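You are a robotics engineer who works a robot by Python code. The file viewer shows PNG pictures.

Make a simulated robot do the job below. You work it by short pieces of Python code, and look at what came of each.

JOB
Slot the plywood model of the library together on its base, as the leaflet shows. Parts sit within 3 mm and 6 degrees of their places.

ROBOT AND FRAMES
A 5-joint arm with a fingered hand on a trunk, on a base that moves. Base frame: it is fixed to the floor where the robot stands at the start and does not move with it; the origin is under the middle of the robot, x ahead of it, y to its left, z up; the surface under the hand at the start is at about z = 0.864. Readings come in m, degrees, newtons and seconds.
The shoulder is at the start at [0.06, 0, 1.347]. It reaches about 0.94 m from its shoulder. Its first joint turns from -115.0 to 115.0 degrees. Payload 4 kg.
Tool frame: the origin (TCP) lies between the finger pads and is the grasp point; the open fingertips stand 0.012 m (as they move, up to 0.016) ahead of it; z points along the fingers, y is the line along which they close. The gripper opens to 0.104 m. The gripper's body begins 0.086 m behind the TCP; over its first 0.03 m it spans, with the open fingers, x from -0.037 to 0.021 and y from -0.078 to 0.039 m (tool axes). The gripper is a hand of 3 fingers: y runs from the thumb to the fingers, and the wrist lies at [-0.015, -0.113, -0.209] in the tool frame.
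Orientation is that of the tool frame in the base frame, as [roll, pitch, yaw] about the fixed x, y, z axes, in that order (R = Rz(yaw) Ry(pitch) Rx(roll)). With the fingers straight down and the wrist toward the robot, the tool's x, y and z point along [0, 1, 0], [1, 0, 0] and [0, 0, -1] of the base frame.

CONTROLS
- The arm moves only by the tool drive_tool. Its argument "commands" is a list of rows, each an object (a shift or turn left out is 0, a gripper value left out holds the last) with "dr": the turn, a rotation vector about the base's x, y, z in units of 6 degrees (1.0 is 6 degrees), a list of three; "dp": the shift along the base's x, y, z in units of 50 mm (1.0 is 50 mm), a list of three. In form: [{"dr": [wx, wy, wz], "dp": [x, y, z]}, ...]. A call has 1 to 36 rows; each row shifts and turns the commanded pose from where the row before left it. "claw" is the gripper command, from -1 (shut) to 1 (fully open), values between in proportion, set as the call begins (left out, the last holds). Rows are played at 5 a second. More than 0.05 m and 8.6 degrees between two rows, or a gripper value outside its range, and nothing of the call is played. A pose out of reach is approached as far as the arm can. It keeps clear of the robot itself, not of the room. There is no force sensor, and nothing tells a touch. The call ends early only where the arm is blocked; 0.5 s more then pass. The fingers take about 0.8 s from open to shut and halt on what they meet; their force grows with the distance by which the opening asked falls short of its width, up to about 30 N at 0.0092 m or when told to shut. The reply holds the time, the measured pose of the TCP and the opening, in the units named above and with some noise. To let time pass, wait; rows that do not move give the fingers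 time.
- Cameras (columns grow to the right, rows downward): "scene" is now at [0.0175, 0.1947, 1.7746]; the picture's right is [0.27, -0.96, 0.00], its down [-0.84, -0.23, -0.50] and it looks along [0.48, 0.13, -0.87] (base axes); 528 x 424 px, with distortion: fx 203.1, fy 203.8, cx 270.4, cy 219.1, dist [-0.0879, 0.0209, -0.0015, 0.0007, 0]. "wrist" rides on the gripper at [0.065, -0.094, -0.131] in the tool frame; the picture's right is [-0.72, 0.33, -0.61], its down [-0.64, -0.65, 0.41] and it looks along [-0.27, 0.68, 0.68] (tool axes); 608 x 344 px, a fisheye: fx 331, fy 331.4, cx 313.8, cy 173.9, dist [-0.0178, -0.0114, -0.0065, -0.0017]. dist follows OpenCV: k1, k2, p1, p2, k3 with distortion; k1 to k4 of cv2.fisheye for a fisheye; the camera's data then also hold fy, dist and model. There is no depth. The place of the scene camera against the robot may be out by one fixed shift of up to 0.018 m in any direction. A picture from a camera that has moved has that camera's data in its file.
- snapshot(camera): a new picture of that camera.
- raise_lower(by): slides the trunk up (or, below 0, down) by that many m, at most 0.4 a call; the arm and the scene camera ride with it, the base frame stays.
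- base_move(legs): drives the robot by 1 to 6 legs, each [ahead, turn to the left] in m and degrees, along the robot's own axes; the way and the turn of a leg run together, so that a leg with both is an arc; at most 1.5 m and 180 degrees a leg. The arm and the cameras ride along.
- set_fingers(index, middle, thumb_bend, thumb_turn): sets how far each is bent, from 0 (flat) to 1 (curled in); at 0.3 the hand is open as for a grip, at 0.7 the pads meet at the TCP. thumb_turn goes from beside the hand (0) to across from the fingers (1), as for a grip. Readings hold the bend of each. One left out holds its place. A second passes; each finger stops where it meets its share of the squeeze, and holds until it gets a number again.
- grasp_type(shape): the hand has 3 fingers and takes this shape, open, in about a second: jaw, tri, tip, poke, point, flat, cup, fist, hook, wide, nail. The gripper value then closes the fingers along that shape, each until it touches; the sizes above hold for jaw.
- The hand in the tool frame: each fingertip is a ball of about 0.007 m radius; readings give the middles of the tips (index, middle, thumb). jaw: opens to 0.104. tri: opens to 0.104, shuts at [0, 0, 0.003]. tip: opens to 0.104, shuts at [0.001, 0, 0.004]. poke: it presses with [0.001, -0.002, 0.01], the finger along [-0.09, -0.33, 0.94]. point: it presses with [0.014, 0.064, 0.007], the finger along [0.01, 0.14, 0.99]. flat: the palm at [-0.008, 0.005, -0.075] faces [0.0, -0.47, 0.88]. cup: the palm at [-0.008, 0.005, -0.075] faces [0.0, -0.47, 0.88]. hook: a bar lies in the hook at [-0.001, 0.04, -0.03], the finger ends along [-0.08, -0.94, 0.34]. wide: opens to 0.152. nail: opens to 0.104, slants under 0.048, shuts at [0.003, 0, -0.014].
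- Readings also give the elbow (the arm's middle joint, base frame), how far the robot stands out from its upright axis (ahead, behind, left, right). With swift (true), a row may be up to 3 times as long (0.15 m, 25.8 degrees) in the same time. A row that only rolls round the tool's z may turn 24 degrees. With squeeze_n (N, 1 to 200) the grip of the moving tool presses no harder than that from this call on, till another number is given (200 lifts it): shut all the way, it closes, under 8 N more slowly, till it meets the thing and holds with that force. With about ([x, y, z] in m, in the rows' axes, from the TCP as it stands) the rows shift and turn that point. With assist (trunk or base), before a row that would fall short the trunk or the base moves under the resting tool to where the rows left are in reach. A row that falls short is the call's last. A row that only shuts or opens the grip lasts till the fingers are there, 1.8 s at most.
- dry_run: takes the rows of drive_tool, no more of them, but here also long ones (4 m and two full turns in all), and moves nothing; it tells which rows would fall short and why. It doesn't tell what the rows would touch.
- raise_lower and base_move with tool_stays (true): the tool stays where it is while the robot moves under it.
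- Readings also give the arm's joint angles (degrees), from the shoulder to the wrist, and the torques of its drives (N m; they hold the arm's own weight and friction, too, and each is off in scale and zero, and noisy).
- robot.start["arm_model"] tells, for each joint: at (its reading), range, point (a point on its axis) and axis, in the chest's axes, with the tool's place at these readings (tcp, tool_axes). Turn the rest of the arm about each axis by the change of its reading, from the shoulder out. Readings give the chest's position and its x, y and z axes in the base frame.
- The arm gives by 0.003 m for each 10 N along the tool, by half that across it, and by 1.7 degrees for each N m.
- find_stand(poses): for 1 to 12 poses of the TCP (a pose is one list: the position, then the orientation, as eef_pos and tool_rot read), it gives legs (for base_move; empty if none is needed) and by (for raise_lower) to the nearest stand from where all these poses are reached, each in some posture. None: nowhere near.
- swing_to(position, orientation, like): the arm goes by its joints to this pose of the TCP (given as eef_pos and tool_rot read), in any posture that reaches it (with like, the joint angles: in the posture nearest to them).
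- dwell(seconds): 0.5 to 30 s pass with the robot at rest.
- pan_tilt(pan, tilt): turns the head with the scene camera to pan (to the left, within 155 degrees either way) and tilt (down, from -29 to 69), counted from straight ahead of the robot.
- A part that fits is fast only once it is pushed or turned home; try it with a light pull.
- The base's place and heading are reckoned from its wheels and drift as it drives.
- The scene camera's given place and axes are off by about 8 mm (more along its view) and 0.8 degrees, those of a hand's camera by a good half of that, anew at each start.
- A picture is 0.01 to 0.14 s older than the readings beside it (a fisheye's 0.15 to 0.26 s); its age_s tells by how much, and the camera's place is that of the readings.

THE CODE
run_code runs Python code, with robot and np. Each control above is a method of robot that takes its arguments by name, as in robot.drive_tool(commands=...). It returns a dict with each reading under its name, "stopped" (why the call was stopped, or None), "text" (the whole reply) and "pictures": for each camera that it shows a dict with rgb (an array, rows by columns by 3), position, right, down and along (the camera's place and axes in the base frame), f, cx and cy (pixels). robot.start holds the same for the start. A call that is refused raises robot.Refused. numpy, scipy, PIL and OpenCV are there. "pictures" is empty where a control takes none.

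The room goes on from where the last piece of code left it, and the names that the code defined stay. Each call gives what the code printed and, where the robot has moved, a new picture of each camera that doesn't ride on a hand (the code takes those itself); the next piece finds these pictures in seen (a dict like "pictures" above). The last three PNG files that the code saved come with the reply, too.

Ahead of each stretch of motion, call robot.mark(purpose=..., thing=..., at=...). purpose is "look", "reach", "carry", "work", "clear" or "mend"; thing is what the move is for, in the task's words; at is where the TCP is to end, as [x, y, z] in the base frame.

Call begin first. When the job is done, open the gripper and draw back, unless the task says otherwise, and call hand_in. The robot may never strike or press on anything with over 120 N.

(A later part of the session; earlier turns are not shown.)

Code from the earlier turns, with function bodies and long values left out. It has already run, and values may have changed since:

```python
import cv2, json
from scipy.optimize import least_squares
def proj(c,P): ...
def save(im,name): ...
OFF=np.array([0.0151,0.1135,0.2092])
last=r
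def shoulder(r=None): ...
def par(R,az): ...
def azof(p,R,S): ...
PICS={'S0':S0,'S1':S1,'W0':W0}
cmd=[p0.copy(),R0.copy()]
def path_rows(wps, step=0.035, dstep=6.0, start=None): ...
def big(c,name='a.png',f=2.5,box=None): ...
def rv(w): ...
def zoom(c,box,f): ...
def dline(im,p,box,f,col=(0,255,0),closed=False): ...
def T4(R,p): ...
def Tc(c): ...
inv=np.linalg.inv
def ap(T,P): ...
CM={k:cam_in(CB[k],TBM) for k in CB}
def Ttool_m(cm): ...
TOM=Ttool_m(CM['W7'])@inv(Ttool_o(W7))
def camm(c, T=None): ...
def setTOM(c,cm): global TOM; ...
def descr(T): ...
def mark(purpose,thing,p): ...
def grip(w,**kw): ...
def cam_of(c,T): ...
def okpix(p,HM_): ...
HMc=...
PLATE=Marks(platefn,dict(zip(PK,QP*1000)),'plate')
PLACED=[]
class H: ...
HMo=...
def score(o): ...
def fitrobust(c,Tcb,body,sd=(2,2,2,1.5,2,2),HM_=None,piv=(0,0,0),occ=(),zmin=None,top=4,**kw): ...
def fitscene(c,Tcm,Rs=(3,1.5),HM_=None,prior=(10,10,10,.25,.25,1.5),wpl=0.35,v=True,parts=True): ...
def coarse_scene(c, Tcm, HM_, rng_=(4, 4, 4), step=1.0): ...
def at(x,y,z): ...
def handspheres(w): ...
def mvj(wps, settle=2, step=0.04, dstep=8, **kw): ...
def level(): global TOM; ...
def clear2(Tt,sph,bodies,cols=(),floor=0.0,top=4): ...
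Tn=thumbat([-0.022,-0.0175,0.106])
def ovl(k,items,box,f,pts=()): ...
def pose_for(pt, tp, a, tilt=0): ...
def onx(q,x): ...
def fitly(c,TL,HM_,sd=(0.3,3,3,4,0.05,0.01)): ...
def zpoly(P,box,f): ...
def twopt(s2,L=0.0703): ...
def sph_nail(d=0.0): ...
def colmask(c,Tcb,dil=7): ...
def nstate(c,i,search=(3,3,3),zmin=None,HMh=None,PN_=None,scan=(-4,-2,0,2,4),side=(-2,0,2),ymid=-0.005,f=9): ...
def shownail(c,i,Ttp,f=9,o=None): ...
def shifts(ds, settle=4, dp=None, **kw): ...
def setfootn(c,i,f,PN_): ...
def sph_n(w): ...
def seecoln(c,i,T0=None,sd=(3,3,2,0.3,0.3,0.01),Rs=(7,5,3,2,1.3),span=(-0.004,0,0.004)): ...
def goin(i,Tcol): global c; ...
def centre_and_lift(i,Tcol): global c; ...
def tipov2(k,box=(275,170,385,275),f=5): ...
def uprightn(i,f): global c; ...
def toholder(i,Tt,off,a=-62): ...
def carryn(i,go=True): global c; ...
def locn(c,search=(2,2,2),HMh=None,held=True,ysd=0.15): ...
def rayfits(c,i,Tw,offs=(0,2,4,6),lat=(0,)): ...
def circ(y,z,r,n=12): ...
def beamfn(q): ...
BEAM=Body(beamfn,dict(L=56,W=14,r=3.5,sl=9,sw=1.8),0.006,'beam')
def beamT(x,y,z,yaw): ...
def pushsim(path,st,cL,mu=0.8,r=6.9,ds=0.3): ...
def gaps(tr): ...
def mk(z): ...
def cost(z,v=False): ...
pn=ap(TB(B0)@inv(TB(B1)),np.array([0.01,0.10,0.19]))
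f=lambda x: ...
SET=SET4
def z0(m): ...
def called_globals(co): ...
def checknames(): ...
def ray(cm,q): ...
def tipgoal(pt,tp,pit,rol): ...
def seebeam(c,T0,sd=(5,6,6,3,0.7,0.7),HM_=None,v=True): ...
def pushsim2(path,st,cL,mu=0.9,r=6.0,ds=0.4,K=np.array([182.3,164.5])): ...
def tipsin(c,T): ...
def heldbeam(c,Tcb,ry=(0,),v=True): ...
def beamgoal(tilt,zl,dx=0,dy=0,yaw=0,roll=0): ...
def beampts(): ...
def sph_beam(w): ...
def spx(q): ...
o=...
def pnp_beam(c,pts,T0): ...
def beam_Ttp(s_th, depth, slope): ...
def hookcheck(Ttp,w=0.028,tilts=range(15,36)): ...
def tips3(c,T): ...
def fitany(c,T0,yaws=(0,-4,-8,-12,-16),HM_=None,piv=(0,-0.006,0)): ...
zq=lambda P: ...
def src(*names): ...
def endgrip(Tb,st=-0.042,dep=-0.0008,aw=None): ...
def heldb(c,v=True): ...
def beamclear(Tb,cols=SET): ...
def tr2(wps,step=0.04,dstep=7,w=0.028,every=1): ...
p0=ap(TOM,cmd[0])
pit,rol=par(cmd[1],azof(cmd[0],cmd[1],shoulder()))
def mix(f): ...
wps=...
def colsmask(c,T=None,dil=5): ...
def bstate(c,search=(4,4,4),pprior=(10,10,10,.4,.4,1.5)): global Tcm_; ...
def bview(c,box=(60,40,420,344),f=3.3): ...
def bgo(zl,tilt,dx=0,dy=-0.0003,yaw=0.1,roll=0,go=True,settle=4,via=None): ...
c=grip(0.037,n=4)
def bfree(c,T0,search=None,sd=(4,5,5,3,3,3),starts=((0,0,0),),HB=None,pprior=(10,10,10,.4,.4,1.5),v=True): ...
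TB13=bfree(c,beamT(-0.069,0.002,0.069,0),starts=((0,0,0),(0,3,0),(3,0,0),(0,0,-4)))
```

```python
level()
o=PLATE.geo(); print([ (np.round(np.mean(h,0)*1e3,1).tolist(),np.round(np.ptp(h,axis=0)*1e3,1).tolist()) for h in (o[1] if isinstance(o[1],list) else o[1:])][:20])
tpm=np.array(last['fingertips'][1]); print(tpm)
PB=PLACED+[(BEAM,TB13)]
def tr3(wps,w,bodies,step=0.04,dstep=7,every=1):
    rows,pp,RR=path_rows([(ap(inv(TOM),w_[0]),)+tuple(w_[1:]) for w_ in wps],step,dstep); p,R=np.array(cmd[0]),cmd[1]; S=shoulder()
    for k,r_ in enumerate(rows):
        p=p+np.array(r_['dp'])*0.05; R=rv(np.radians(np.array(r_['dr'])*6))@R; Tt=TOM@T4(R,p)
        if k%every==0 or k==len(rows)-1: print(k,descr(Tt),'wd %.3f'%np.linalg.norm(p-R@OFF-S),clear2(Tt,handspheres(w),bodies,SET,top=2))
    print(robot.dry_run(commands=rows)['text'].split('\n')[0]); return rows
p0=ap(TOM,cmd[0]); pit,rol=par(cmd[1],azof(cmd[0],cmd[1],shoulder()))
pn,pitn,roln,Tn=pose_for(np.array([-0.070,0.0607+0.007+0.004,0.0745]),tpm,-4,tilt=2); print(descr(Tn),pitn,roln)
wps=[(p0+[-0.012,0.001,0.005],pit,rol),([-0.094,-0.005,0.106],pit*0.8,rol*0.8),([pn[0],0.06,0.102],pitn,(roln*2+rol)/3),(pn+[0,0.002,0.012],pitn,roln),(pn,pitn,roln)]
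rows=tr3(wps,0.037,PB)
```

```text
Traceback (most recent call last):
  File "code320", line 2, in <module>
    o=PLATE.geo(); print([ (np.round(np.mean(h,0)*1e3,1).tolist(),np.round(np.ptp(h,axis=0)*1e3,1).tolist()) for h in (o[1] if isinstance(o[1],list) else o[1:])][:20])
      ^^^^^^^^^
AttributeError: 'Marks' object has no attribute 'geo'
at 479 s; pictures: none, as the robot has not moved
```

```python
print({k:(v if not hasattr(v,'__len__') else len(v)) for k,v in PLATE.__dict__.items()})
tpm=np.array(last['fingertips'][1]); print(tpm)
PB=PLACED+[(BEAM,TB13)]
def tr3(wps,w,bodies,step=0.04,dstep=7,every=1):
    rows,pp,RR=path_rows([(ap(inv(TOM),w_[0]),)+tuple(w_[1:]) for w_ in wps],step,dstep); p,R=np.array(cmd[0]),cmd[1]; S=shoulder()
    for k,r_ in enumerate(rows):
        p=p+np.array(r_['dp'])*0.05; R=rv(np.radians(np.array(r_['dr'])*6))@R; Tt=TOM@T4(R,p)
        if k%every==0 or k==len(rows)-1: print(k,descr(Tt),'wd %.3f'%np.linalg.norm(p-R@OFF-S),clear2(Tt,handspheres(w),bodies,SET,top=2))
    print(robot.dry_run(commands=rows)['text'].split('\n')[0]); return rows
p0=ap(TOM,cmd[0]); pit,rol=par(cmd[1],azof(cmd[0],cmd[1],shoulder()))
pn,pitn,roln,Tn=pose_for(np.array([-0.070,0.0607+0.007+0.004,0.0745]),tpm,-4,tilt=2); print(descr(Tn),pitn,roln)
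wps=[(p0+[-0.012,0.001,0.005],pit,rol),([-0.094,-0.005,0.106],pit*0.8,rol*0.8),([pn[0],0.06,0.102],pitn,(roln*2+rol)/3),(pn+[0,0.002,0.012],pitn,roln),(pn,pitn,roln)]
rows=tr3(wps,0.037,PB)
```

```text
{'fn': <function platefn at 0x7f77ef0a37e0>, 'q': 14, 'name': 5}
[-0.0113  0.0259  0.0038]
p [-95.77  83.71  76.6 ] yaw -1.06 pit 2.00 a -4.00 2.1766659015558423 -6.335664727584584
0 p [-78.92 -32.73 104.16] yaw -0.55 pit 1.40 a -15.42 wd 0.340 [(6.6, 'roof', 'index'), (11.6, 'dome B', 'index')]
1 p [-94.  -5. 106.] yaw -1.83 pit 1.55 a -12.21 wd 0.323 [(16.6, 'roof', 'index'), (18.3, 'dome B', 'index')]
2 p [-94.89  27.5  104.  ] yaw -0.58 pit 1.59 a -9.93 wd 0.315 [(16.2, 'roof', 'index'), (19.8, 'beam', 'index')]
3 p [-95.77  60.   102.  ] yaw 0.81 pit 1.52 a -7.67 wd 0.310 [(16.1, 'roof', 'index'), (18.5, 'beam', 'index')]
4 p [-95.77  85.71  88.6 ] yaw -0.77 pit 2.00 a -4.00 wd 0.302 [(9.9, 'roof', 'index'), (12.0, 'beam', 'middle')]
5 p [-95.77  83.71  76.6 ] yaw -1.06 pit 2.00 a -4.00 wd 0.298 [(4.1, 'roof', 'index'), (4.4, 'beam', 'middle')]
every row is in reach
at 479 s; pictures: scene
```

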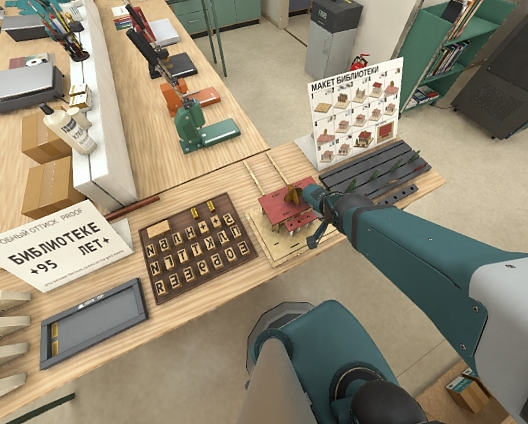

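```python
pn,pitn,roln,Tn=pose_for(np.array([-0.070,0.0607+0.007+0.004,0.0748]),tpm,-4,tilt=6); print(descr(Tn),pitn,roln,clear2(Tn,handspheres(0.037),PB,SET,top=3))
wps=[(p0+[-0.012,0.001,0.005],pit,rol),([-0.094,-0.005,0.105],(pit+pitn)/2,rol*0.8),([pn[0],0.062,0.099],pitn,(roln*2+rol)/3),(pn+[0,0.002,0.012],pitn,roln),(pn+[0,0.001,0.003],pitn,roln),(pn,pitn,roln)]
mark('mend','red beam',pn)
c=mvj(wps,settle=4,dstep=7)
big(c,'b.png',2.2); level(); T=bfree(c,TB13,sd=(2,2,2,1,1,1),search=(3,3,3),v=True); print((ap(Ttool_m(CM[c['name']]),np.array(c['r']['fingertips']))*1e3).round(1))
```

```text
p [-95.77  83.9   75.08] yaw -1.46 pit 6.00 a -4.00 6.1622890045820355 -5.8204494996809 [(4.5, 'beam', 'middle'), (5.3, 'roof', 'index'), (8.9, 'side wall L', 'middle')]
W221 t 481.6   open 0.0363 J [-83.1, -3.1, 145.6, -5.9, -6.2]
  scene plate:64/0.06 front wall:45/0.23 back wall:35/0.74 side wall L:81/0.76 side wall R:1/1.08 roof:138/0.24 e [ 0.93 -1.18 -1.39  0.04 -0.13  0.43] sd [0.25 0.24 0.27 0.11 0.23 0.12]
  tool p [-95.35  85.26  75.77] yaw -1.62 pit 6.23 a -4.36 vis-read [ 1.9  1.  -0.5]
  beam 56 [-69.9   4.5  70.4] az 88.9 slope -0.7 roll -1.3 holes(bottom) [[-69.2, 46.4, 66.9], [-69.7, 20.4, 67.2], [-70.3, -11.5, 67.6], [-70.8, -37.5, 67.9]] n 70
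[[ -69.2   90.3   74.9]
 [ -69.6   73.    75.7]
 [-122.6   85.4   69.5]]
at 482 s; pictures: scene, b.png, a.png
```

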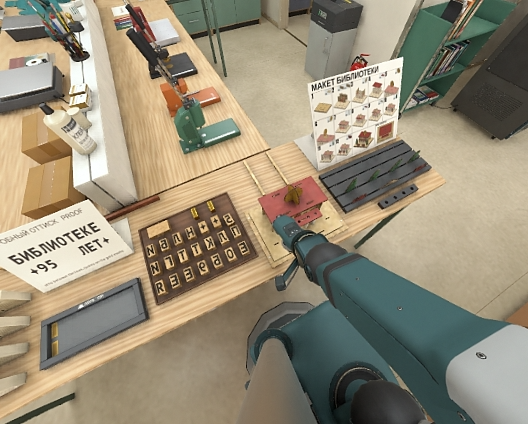

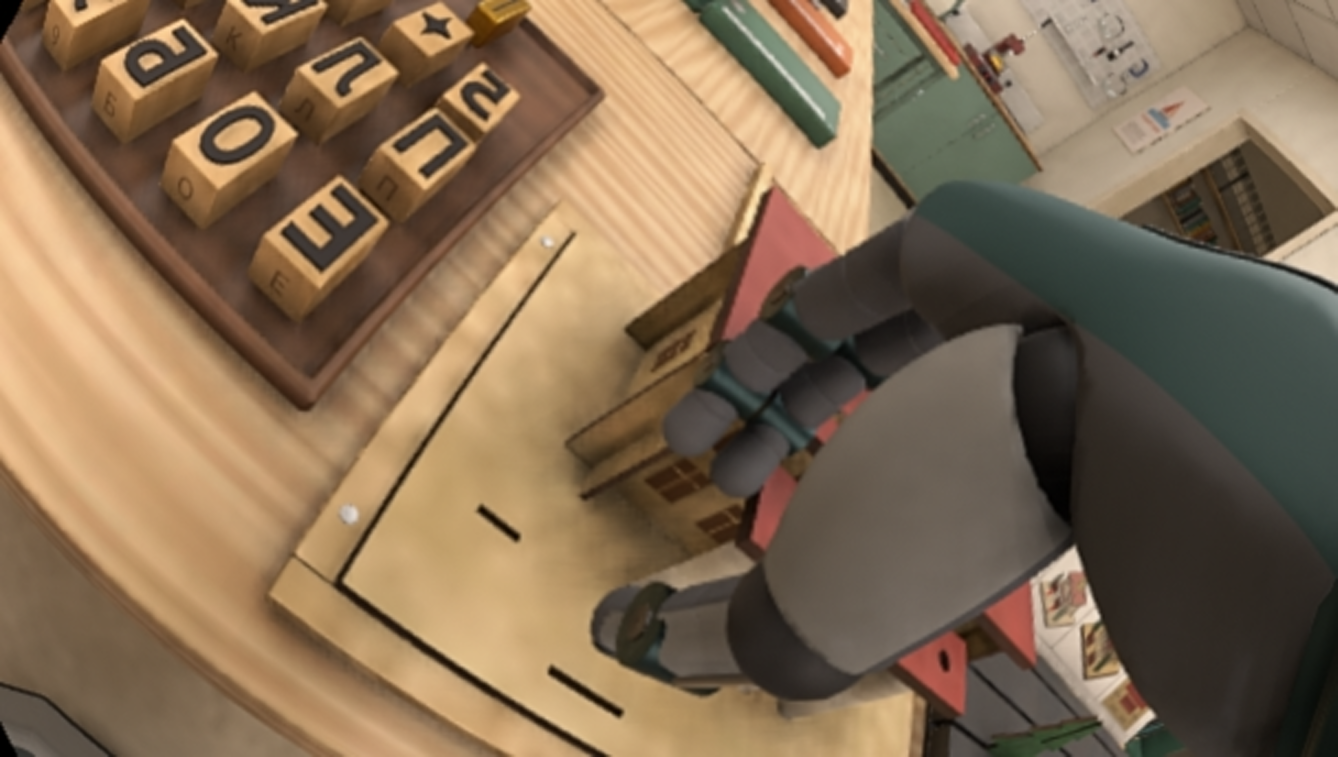

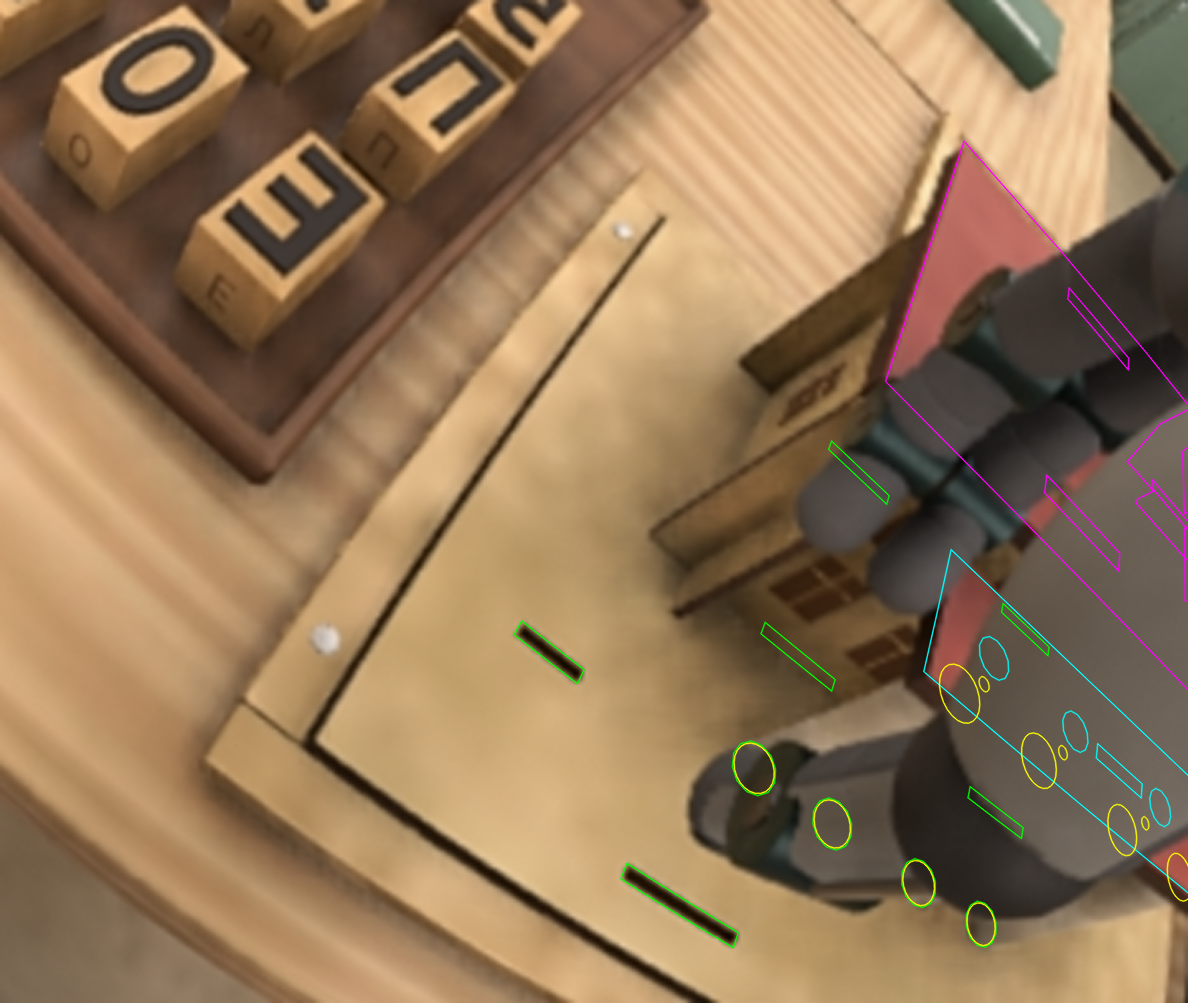

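```python
cprev=c
c=shifts([(0,-3,-0.8),(0,-5,-0.9),(0,-6.5,-0.9),(0,-7.6,-0.9),(0,-8.6,-0.9)],settle=4)
save(np.vstack([zoom(cprev,(280,180,500,344),4.2),zoom(c,(280,180,500,344),4.2)]),'b.png')
level(); T=bfree(c,TB13,sd=(2,2,2,1,1,1),starts=((0,0,0),(0,-3,0),(0,-3,-6)),search=None,v=True); print((ap(Ttool_m(CM[c['name']]),np.array(c['r']['fingertips']))*1e3).round(1))
```

```text
W222 t 483.5  tq [-0.33, -7.05, -5.51, -0.87, 0.06]
  scene plate:66/0.07 front wall:53/0.21 back wall:33/0.83 side wall L:93/0.92 roof:140/0.22 e [ 0.74 -0.24 -0.5   0.04  0.13 -0.1 ] sd [0.2  0.21 0.2  0.1  0.17 0.1 ]
  tool p [-96.21  76.83  73.48] yaw -2.62 pit 6.39 a -4.40 vis-read [-1.   0.1  0.2]
  beam 47 [-69.   -1.5  69.3] az 90.1 slope -0.5 roll -1.0 holes(bottom) [[-69.1, 40.5, 65.9], [-69.1, 14.5, 66.2], [-69.0, -17.5, 66.5], [-69.0, -43.5, 66.7]] n 60
[[ -69.9   81.4   72.7]
 [ -70.7   64.1   73.5]
 [-123.5   77.4   67.1]]
at 484 s; pictures: scene, b.png, a.png
```

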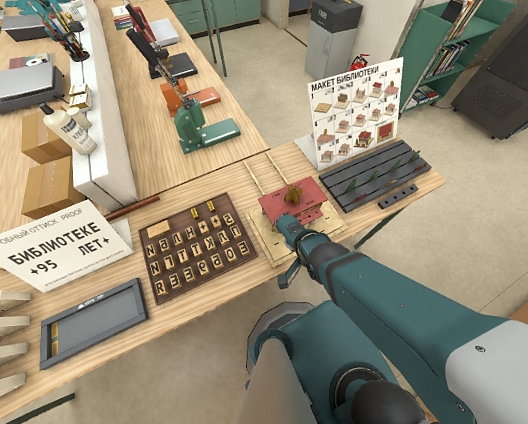

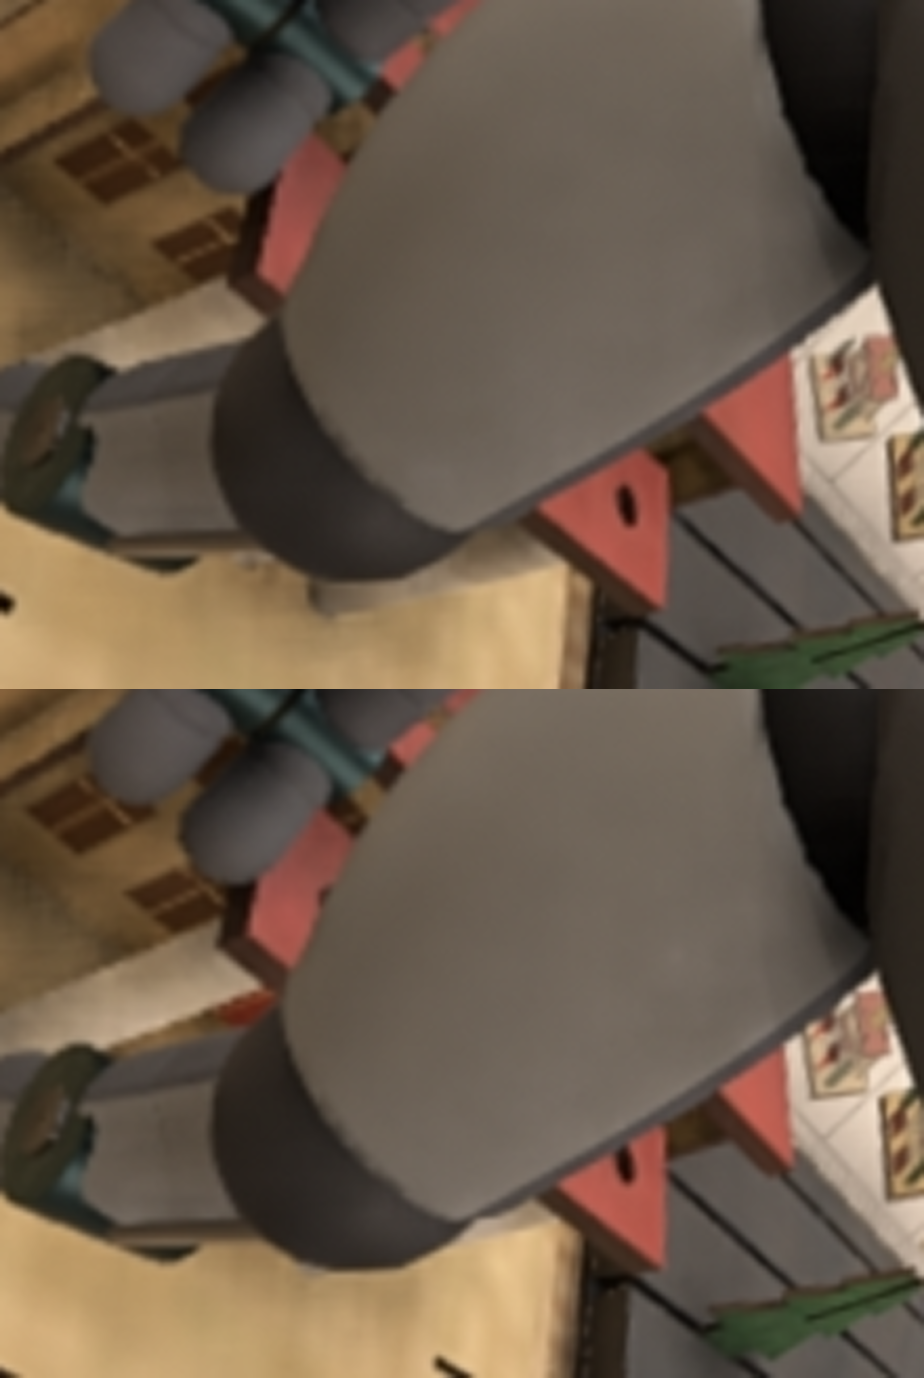

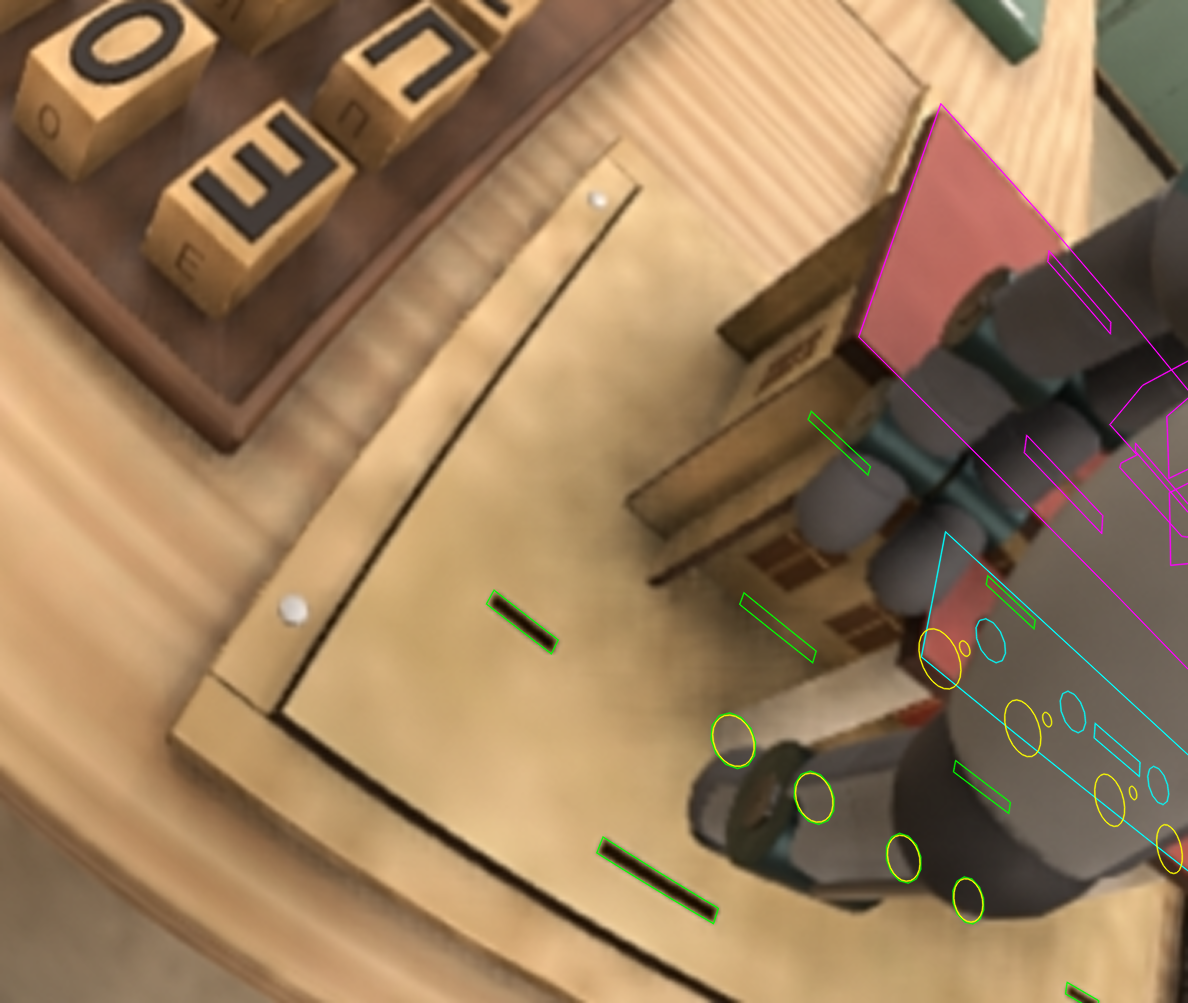

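```python
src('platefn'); print(PLATE.q)
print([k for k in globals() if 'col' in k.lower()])
def drawcol(im,cm,box,f,base,top,col,r=0.006):
    base=np.array(base,float); top=np.array(top,float); ax=(top-base)/np.linalg.norm(top-base); v=cm['position']-base; n=np.cross(ax,v); n/=np.linalg.norm(n)
    for s_ in (-1,1): dline(im,proj(cm,base+s_*r*n+(top-base)*np.linspace(0,1,10)[:,None]),np.array(box),f,col)
ims=[]
for cc,leans in ((cprev,(0,)),(c,(0,-0.004))):
    box=(265,215,365,290); im=zoom(cc,box,9)
    for ln,col in zip(leans,((255,255,0),(0,255,255))): drawcol(im,CM[cc['name']],box,9,[-0.06985,0.042,0],[-0.06985,0.0415+ln,0.061],col)
    ims.append(im)
save(np.vstack(ims),'b.png')
```

```text
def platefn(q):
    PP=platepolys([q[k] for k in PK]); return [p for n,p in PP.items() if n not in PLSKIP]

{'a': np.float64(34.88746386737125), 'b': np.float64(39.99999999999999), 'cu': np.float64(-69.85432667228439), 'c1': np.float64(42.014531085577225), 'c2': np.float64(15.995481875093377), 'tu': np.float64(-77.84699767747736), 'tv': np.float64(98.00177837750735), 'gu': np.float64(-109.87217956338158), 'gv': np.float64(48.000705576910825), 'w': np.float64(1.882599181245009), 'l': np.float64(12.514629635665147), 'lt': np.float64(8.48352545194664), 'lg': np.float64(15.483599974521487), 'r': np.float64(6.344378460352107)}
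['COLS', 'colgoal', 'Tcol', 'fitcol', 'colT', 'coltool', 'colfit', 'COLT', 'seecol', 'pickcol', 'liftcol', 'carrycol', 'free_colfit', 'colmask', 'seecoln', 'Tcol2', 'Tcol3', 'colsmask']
at 484 s; pictures: b.png
```

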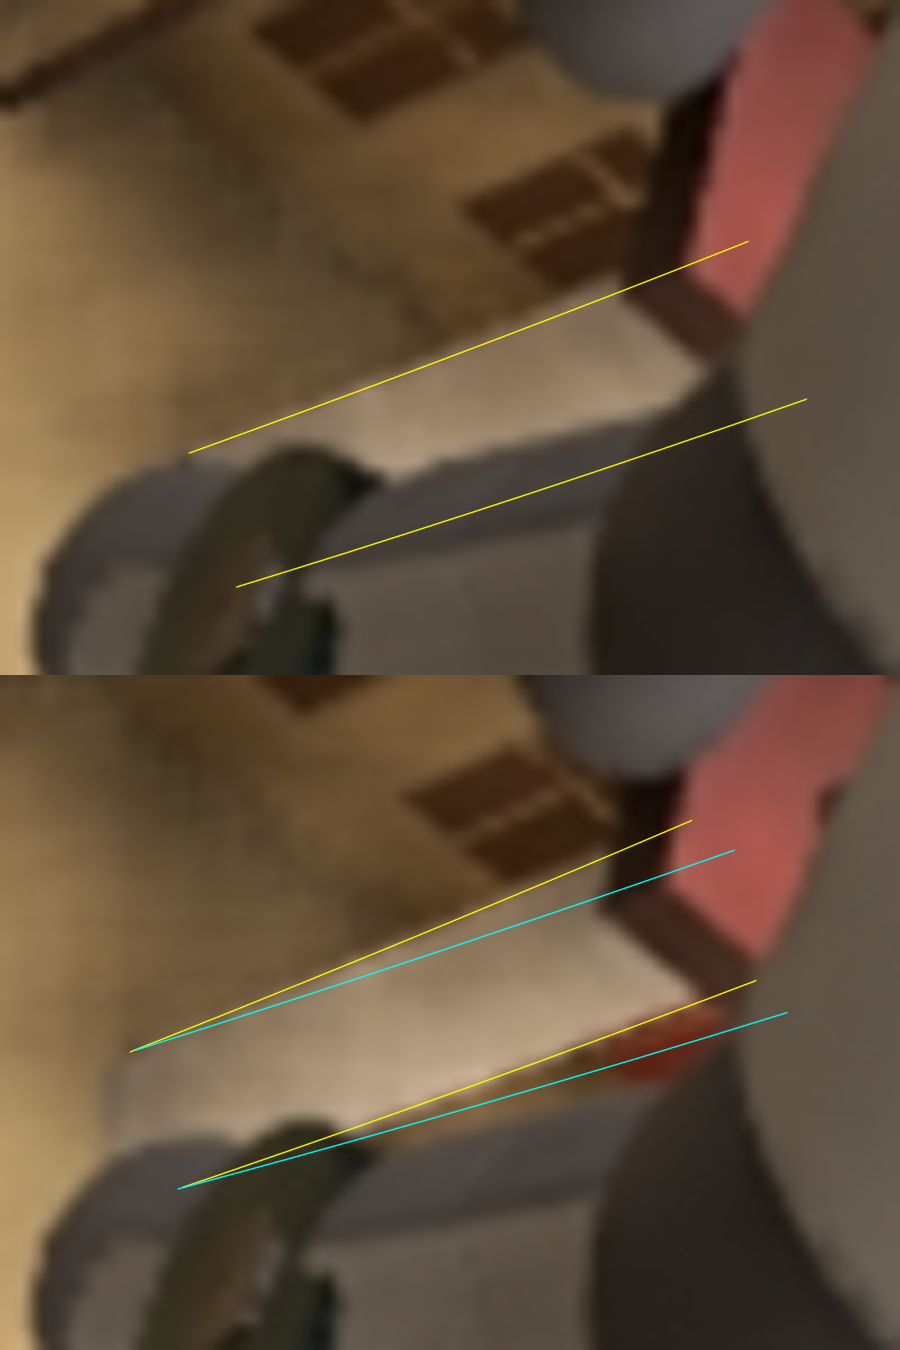

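```python
def cmpbeam(c,Ts,box=(300,190,470,344),f=6,name='a.png'):
    T=Tc(CM[c['name']]); cols=[(0,255,255),(0,255,0),(255,255,0)]
    im=ovl(c['name'],[(BEAM,inv(Tb)@T,cl) for Tb,cl in zip(Ts,cols)],box,f)
    for x,y,zt in SET: drawcol(im,CM[c['name']],box,f,[x,y,0],[x,y-0.0005,0.061],(255,0,255))
    save(im,name)
cmpbeam(c,[H.T,beamT(-0.0698,-0.0005,0.064,0)]); cmpbeam(cprev,[TB13],name='b.png')
```

```text
at 484 s; pictures: a.png, b.png
```

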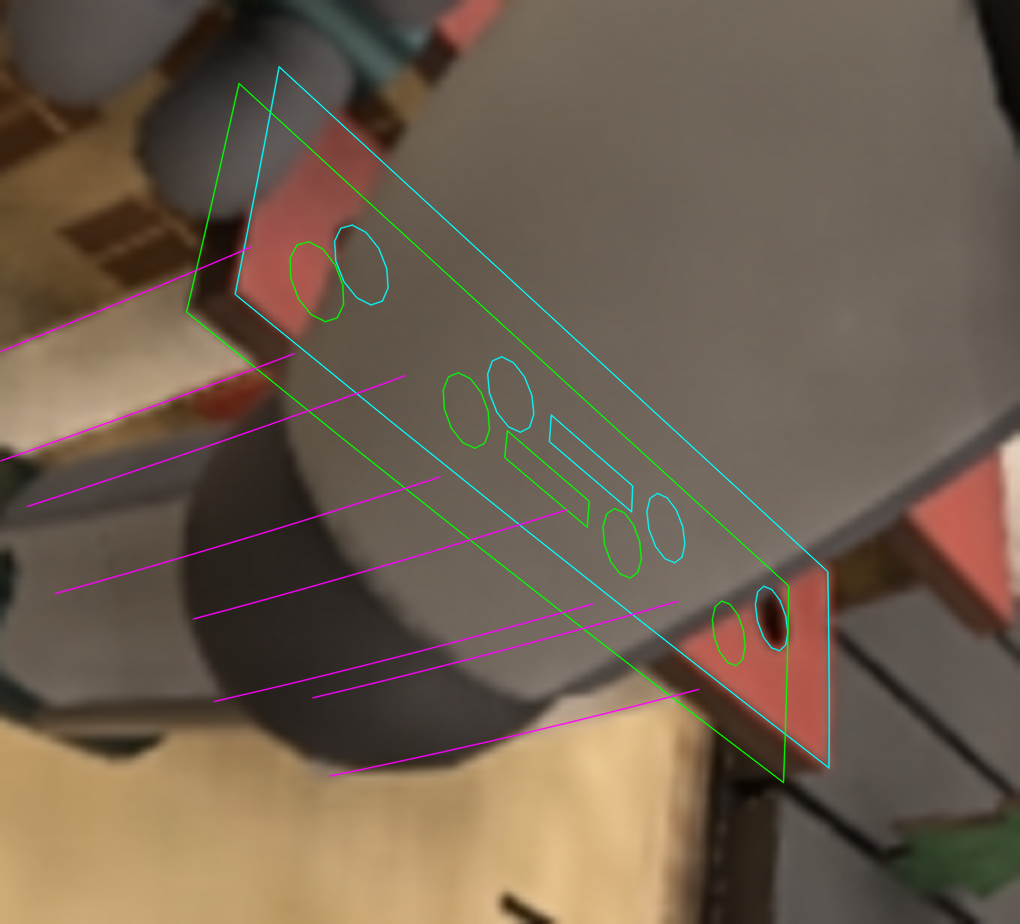

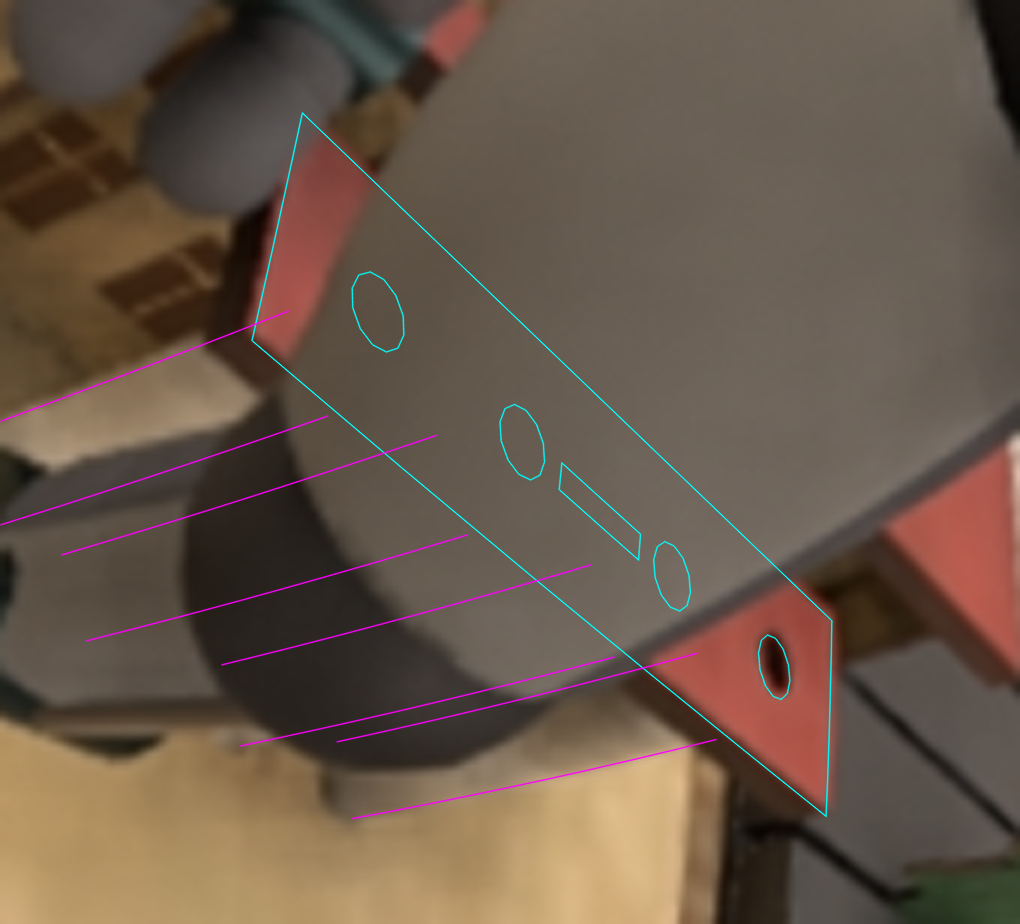

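```python
cprev=c
c=shifts([(0.3,-1,0.2),(0.5,-1.9,0.3),(0.6,-2.7,0.4)],settle=4)
level(); T=bfree(c,H.T,sd=(2,2,2,1,1,1),starts=((0,0,0),(0,-3,0),(0,-1,-6)),search=None,v=False); print((ap(Ttool_m(CM[c['name']]),np.array(c['r']['fingertips']))*1e3).round(1))
cmpbeam(c,[H.T,beamT(-0.0698,-0.0005,0.064,0)],box=(250,180,470,344),f=5.5)
```

```text
W223 t 485.0  tq [-0.28, -7.22, -5.54, -0.88, 0.05]
  scene plate:72/0.09 front wall:63/0.21 back wall:33/0.54 side wall L:102/0.89 side wall R:2/0.38 roof:140/0.28 e [-0.78  0.37  0.04  0.02  0.03  0.08] sd [0.19 0.2  0.22 0.1  0.17 0.1 ]
  tool p [-94.18  73.32  73.43] yaw -3.14 pit 6.24 a -4.42 vis-read [ 0.9 -0.2 -0.1]
  beam 47 [-69.5  -2.7  70.1] az 88.7 slope -1.0 roll -1.8 holes(bottom) [[-68.6, 39.3, 66.3], [-69.2, 13.3, 66.8], [-69.9, -18.7, 67.4], [-70.5, -44.7, 67.8]] n 61
[[ -67.9   77.6   72.6]
 [ -68.8   60.4   73.3]
 [-121.5   74.2   67.2]]
at 485 s; pictures: scene, a.png
```

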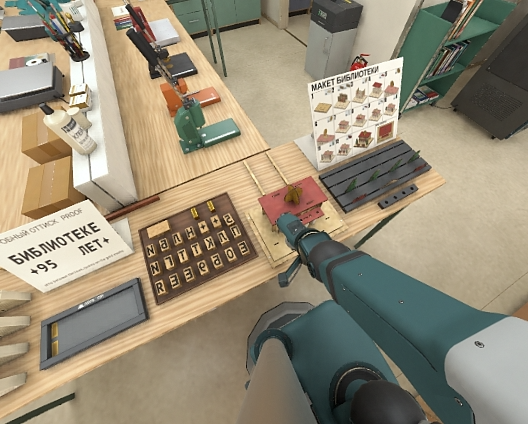

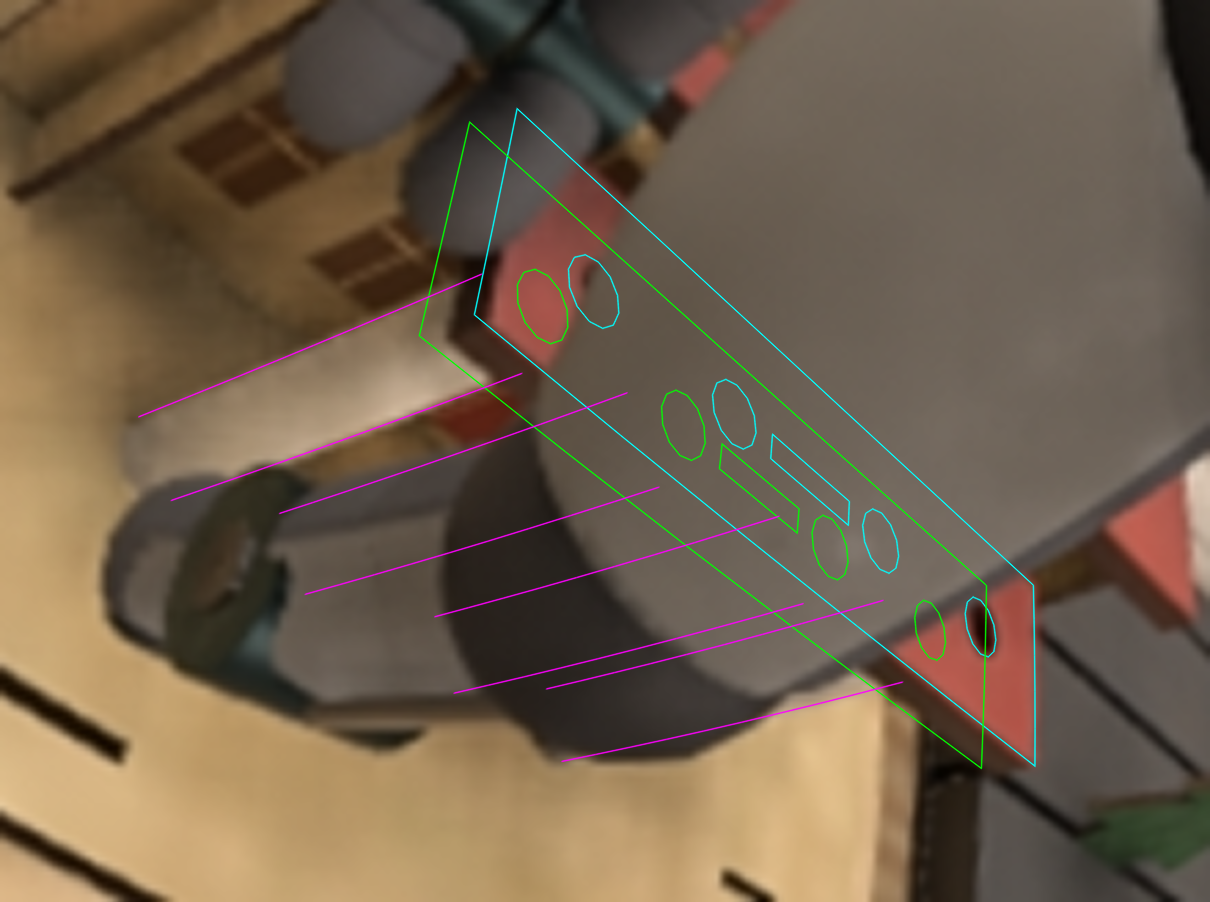

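```python
level(); p0=ap(TOM,cmd[0]); pit,rol=par(cmd[1],azof(cmd[0],cmd[1],shoulder()))
tpi=np.array(last['fingertips'][0])
pr_,pitr,rolr,Tr=pose_for(np.array([-0.072,-0.076,0.094]),tpi,-14,tilt=6); print(descr(Tr),pitr,rolr)
wps=[(p0+[0,0.005,0.001],pit,rol),(p0+[-0.001,0.007,0.012],pit,rol),([-0.098,0.05,0.102],pit+(pitr-pit)*0.2,rol+(rolr-rol)*0.2),([-0.099,-0.04,0.103],pit+(pitr-pit)*0.8,rol+(rolr-rol)*0.8),(pr_,pitr,rolr)]
rows=tr3(wps,0.037,PB)
mark('mend','red beam',pr_)
c=mvj(wps,settle=4,dstep=7)
big(c,'b.png',3.3,(20,20,380,324)); level(); T=bfree(c,beamT(-0.0695,-0.002,0.069,0),starts=((0,0,0),(0,3,0),(0,-3,0),(0,0,-5)),search=(4,4,4),v=True)
```

```text
p [-98.62 -76.14  95.83] yaw -10.62 pit 6.00 a -14.00 7.946884224894946 -19.911054762218868
0 p [-94.18  78.32  74.43] yaw -2.44 pit 6.22 a -4.29 wd 0.281 [(-1.6, 'beam', 'middle'), (3.6, 'roof', 'index')]
1 p [-95.18  80.32  85.43] yaw -2.18 pit 6.22 a -4.29 wd 0.283 [(7.2, 'beam', 'middle'), (9.2, 'roof', 'index')]
2 p [-98.  50. 102.] yaw -4.05 pit 6.32 a -6.21 wd 0.289 [(18.7, 'roof', 'index'), (20.3, 'beam', 'index')]
3 p [-98.33  20.   102.33] yaw -5.74 pit 6.36 a -8.15 wd 0.294 [(19.0, 'roof', 'index'), (20.5, 'beam', 'index')]
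4 p [-98.67 -10.   102.67] yaw -7.30 pit 6.31 a -10.09 wd 0.301 [(19.3, 'roof', 'index'), (20.7, 'beam', 'index')]
5 p [-99. -40. 103.] yaw -8.70 pit 6.19 a -12.04 wd 0.309 [(19.6, 'roof', 'index'), (20.8, 'beam', 'index')]
6 p [-98.62 -76.14  95.83] yaw -10.62 pit 6.00 a -14.00 wd 0.320 [(15.7, 'roof', 'index'), (18.4, 'side wall R', 'index')]
every row is in reach
W224 t 487.3   open 0.0363 J [-63.3, -0.1, 138.1, -2.9, -19.6]
  scene plate:138/0.07 front wall:204/0.28 back wall:3/1.49 side wall L:97/0.30 side wall R:26/0.70 roof:332/0.27 dome A:55/0.18 dome B:96/0.56 e [ 0.11 -0.63 -0.65 -0.17  0.52 -0.38] sd [0.05 0.1  0.13 0.06 0.07 0.04]
  tool p [-97.12 -74.64  96.72] yaw -10.36 pit 6.58 a -13.47 vis-read [ 0.5 -0.3  0.6]
  beam 378 [-69.7  -3.8  70.2] az 89.5 slope 0.2 roll -0.4 holes(bottom) [[-69.3, 38.2, 67.4], [-69.5, 12.2, 67.3], [-69.8, -19.8, 67.2], [-70.0, -45.8, 67.1]] n 426
at 487 s; pictures: scene, b.png, a.png
```

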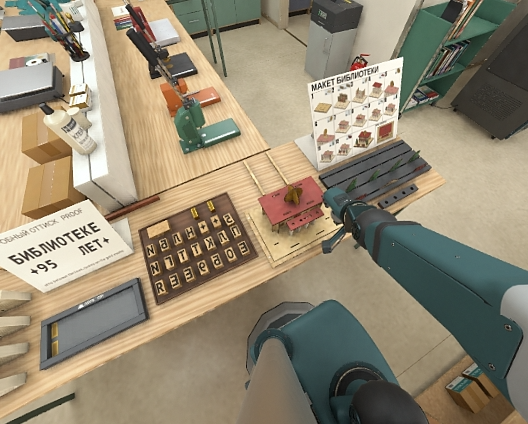

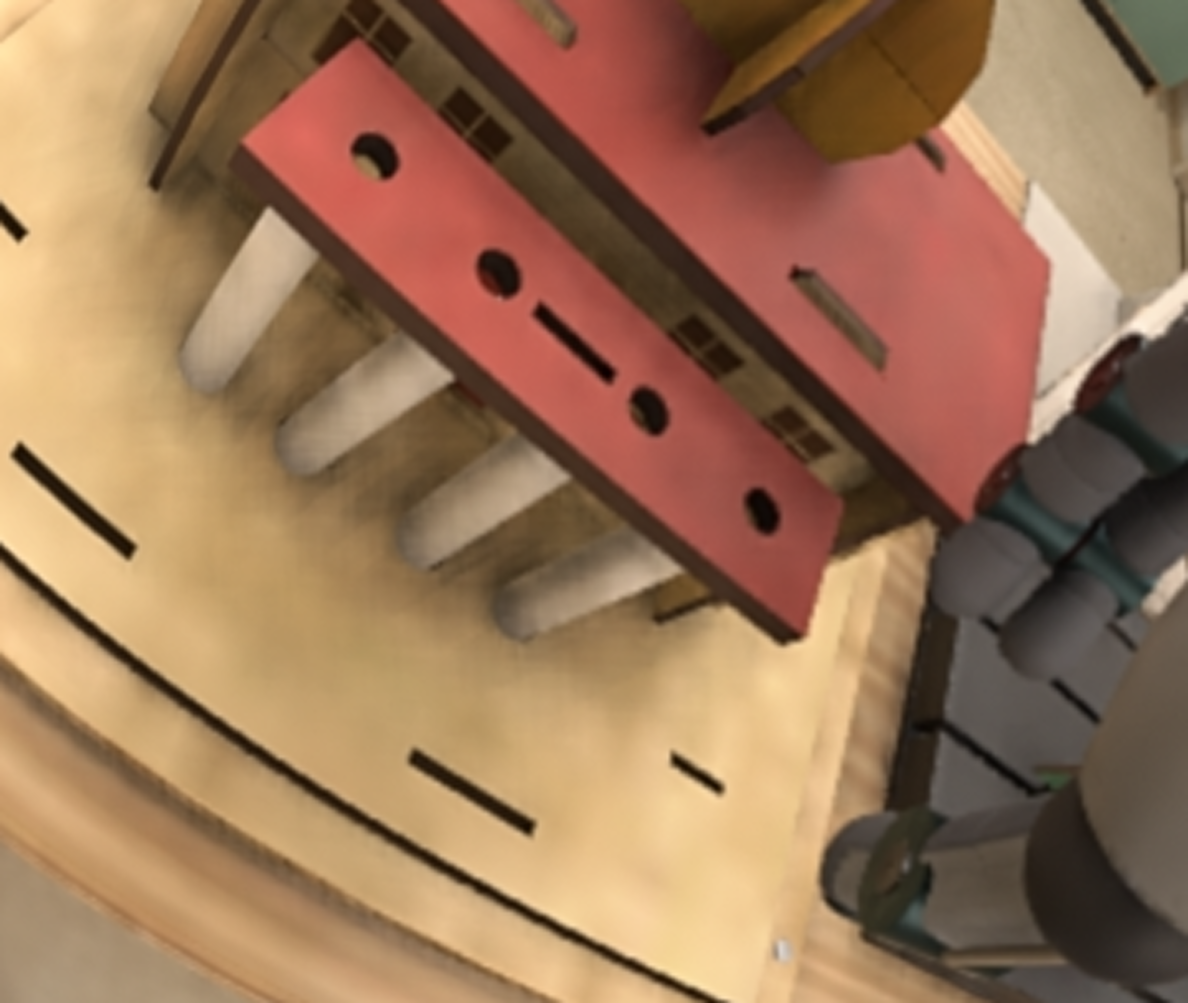

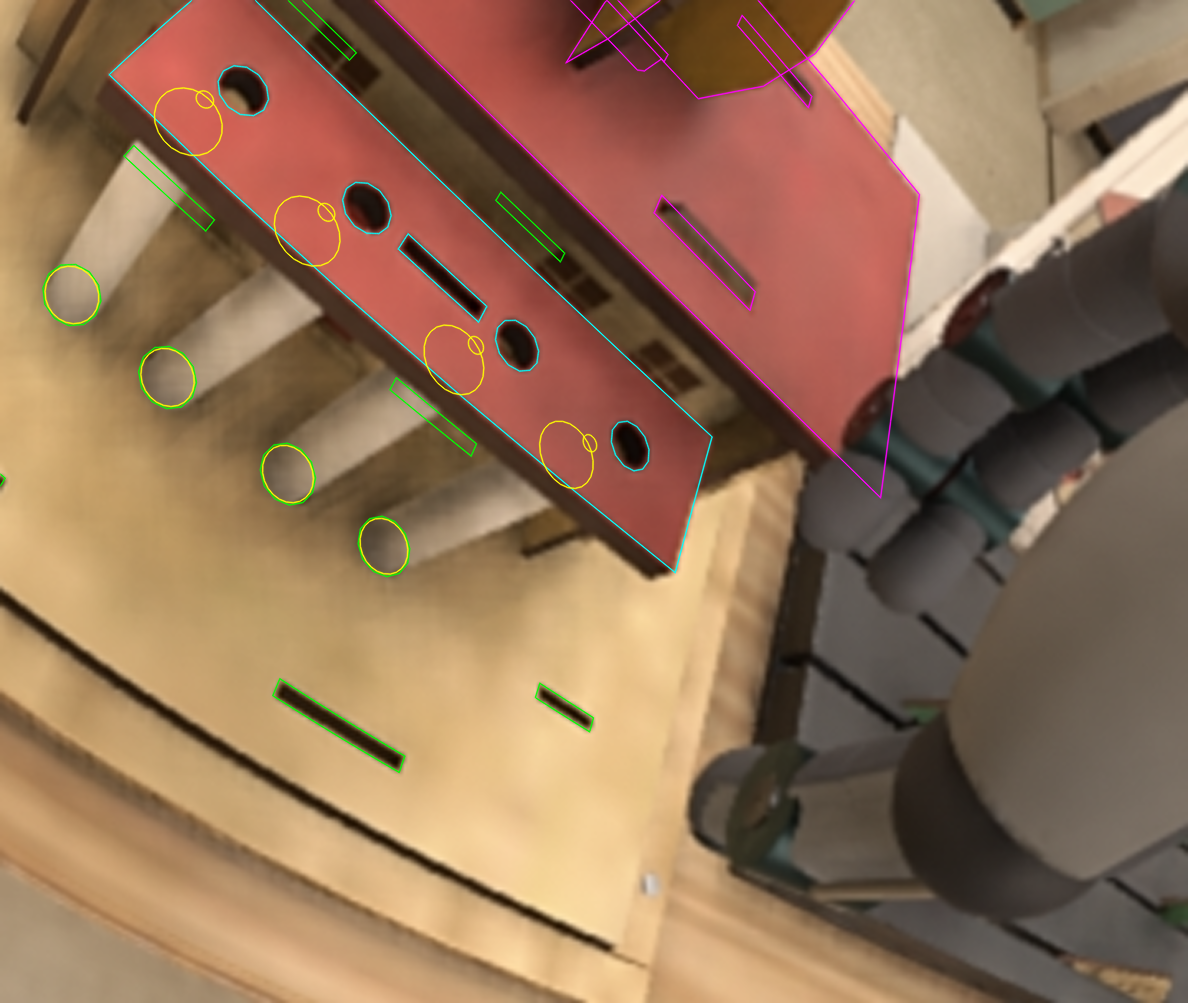

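```python
from scipy.ndimage import map_coordinates
def collean(c,Tbeam,zr=(0.006,0.056),HB=None):
    cm=CM[c['name']]; g=cv2.GaussianBlur(c['rgb'].astype(np.float32),(0,0),0.6); f_=(g[...,2]-0.55*g[...,0])  # blue minus red share: white column against wood
    out=[]; HB=(HMo|HMc) if HB is None else HB
    for x,y,zt in SET:
        v=cm['position']-np.array([x,y,0.03]); n=np.cross([0,0,1],v); n/=np.linalg.norm(n); n*=np.sign(n[1]); res=[]
        for z in np.arange(zr[0],zr[1],0.002):
            P=np.array([x,y,z])+np.arange(-0.014,0.01401,0.0001)[:,None]*n; q=proj(cm,P); s_=np.arange(-14,14.01,0.1)
            if Tbeam is not None and BEAM.hides(ap(inv(Tbeam),cm['position']),ap(inv(Tbeam),P[40:-40]+[0,0,0.003]),0.0).any(): continue
            if not okpix(q[60:-60],HB).all(): continue
            pr=map_coordinates(f_,[q[:,1],q[:,0]],order=1); d=np.gradient(cv2.GaussianBlur(pr[None],(0,0),3)[0])
            sc=[(d[k]-d[k+120],k) for k in range(len(d)-120)]; k=max(sc)[1]; res.append((z,s_[k]+6))
        res=np.array(res)
        if len(res)<4: out.append(None); continue
        A=np.c_[np.ones(len(res)),res[:,0]]; co=least_squares(lambda p:A@p-res[:,1],[0,0],loss='soft_l1',f_scale=0.2).x
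        out.append((round(co[0],1),round(co[0]+co[1]*0.067,1),len(res),np.round(n[:2],2).tolist()))
    return out
TB14=T.copy()
for k,Tb_ in (('W217',None),('W220',TB13),('W224',TB14)):
    print(k,collean(PICS[k],Tb_,zr=(0.006,0.04) if Tb_ is None else (0.006,0.056)))
box=(60,60,250,220); im=zoom(c,box,6)
for x,y,zt in SET: drawcol(im,CM[c['name']],box,6,[x,y,0],[x,y,0.061],(0,255,255))
save(im,'a.png')
```

```text
W217 [(np.float64(-0.0), np.float64(-0.6), 17, [0.74, 0.67]), (np.float64(0.3), np.float64(-0.4), 17, [0.63, 0.77]), (np.float64(-0.3), np.float64(-0.8), 17, [0.42, 0.91]), (np.float64(-0.7), np.float64(-0.9), 17, [0.18, 0.98])]
W220 [(np.float64(-0.2), np.float64(-0.7), 10, [0.74, 0.67]), (np.float64(0.2), np.float64(-0.4), 11, [0.64, 0.77]), (np.float64(-0.4), np.float64(-0.6), 13, [0.43, 0.9]), (np.float64(-0.6), np.float64(0.3), 15, [0.19, 0.98])]
W224 [(np.float64(0.1), np.float64(-1.2), 16, [0.55, 0.83]), (np.float64(0.0), np.float64(0.0), 18, [0.39, 0.92]), (np.float64(-0.8), np.float64(-6.9), 19, [0.14, 0.99]), (np.float64(-0.6), np.float64(-0.6), 20, [-0.09, 1.0])]
at 487 s; pictures: a.png
```

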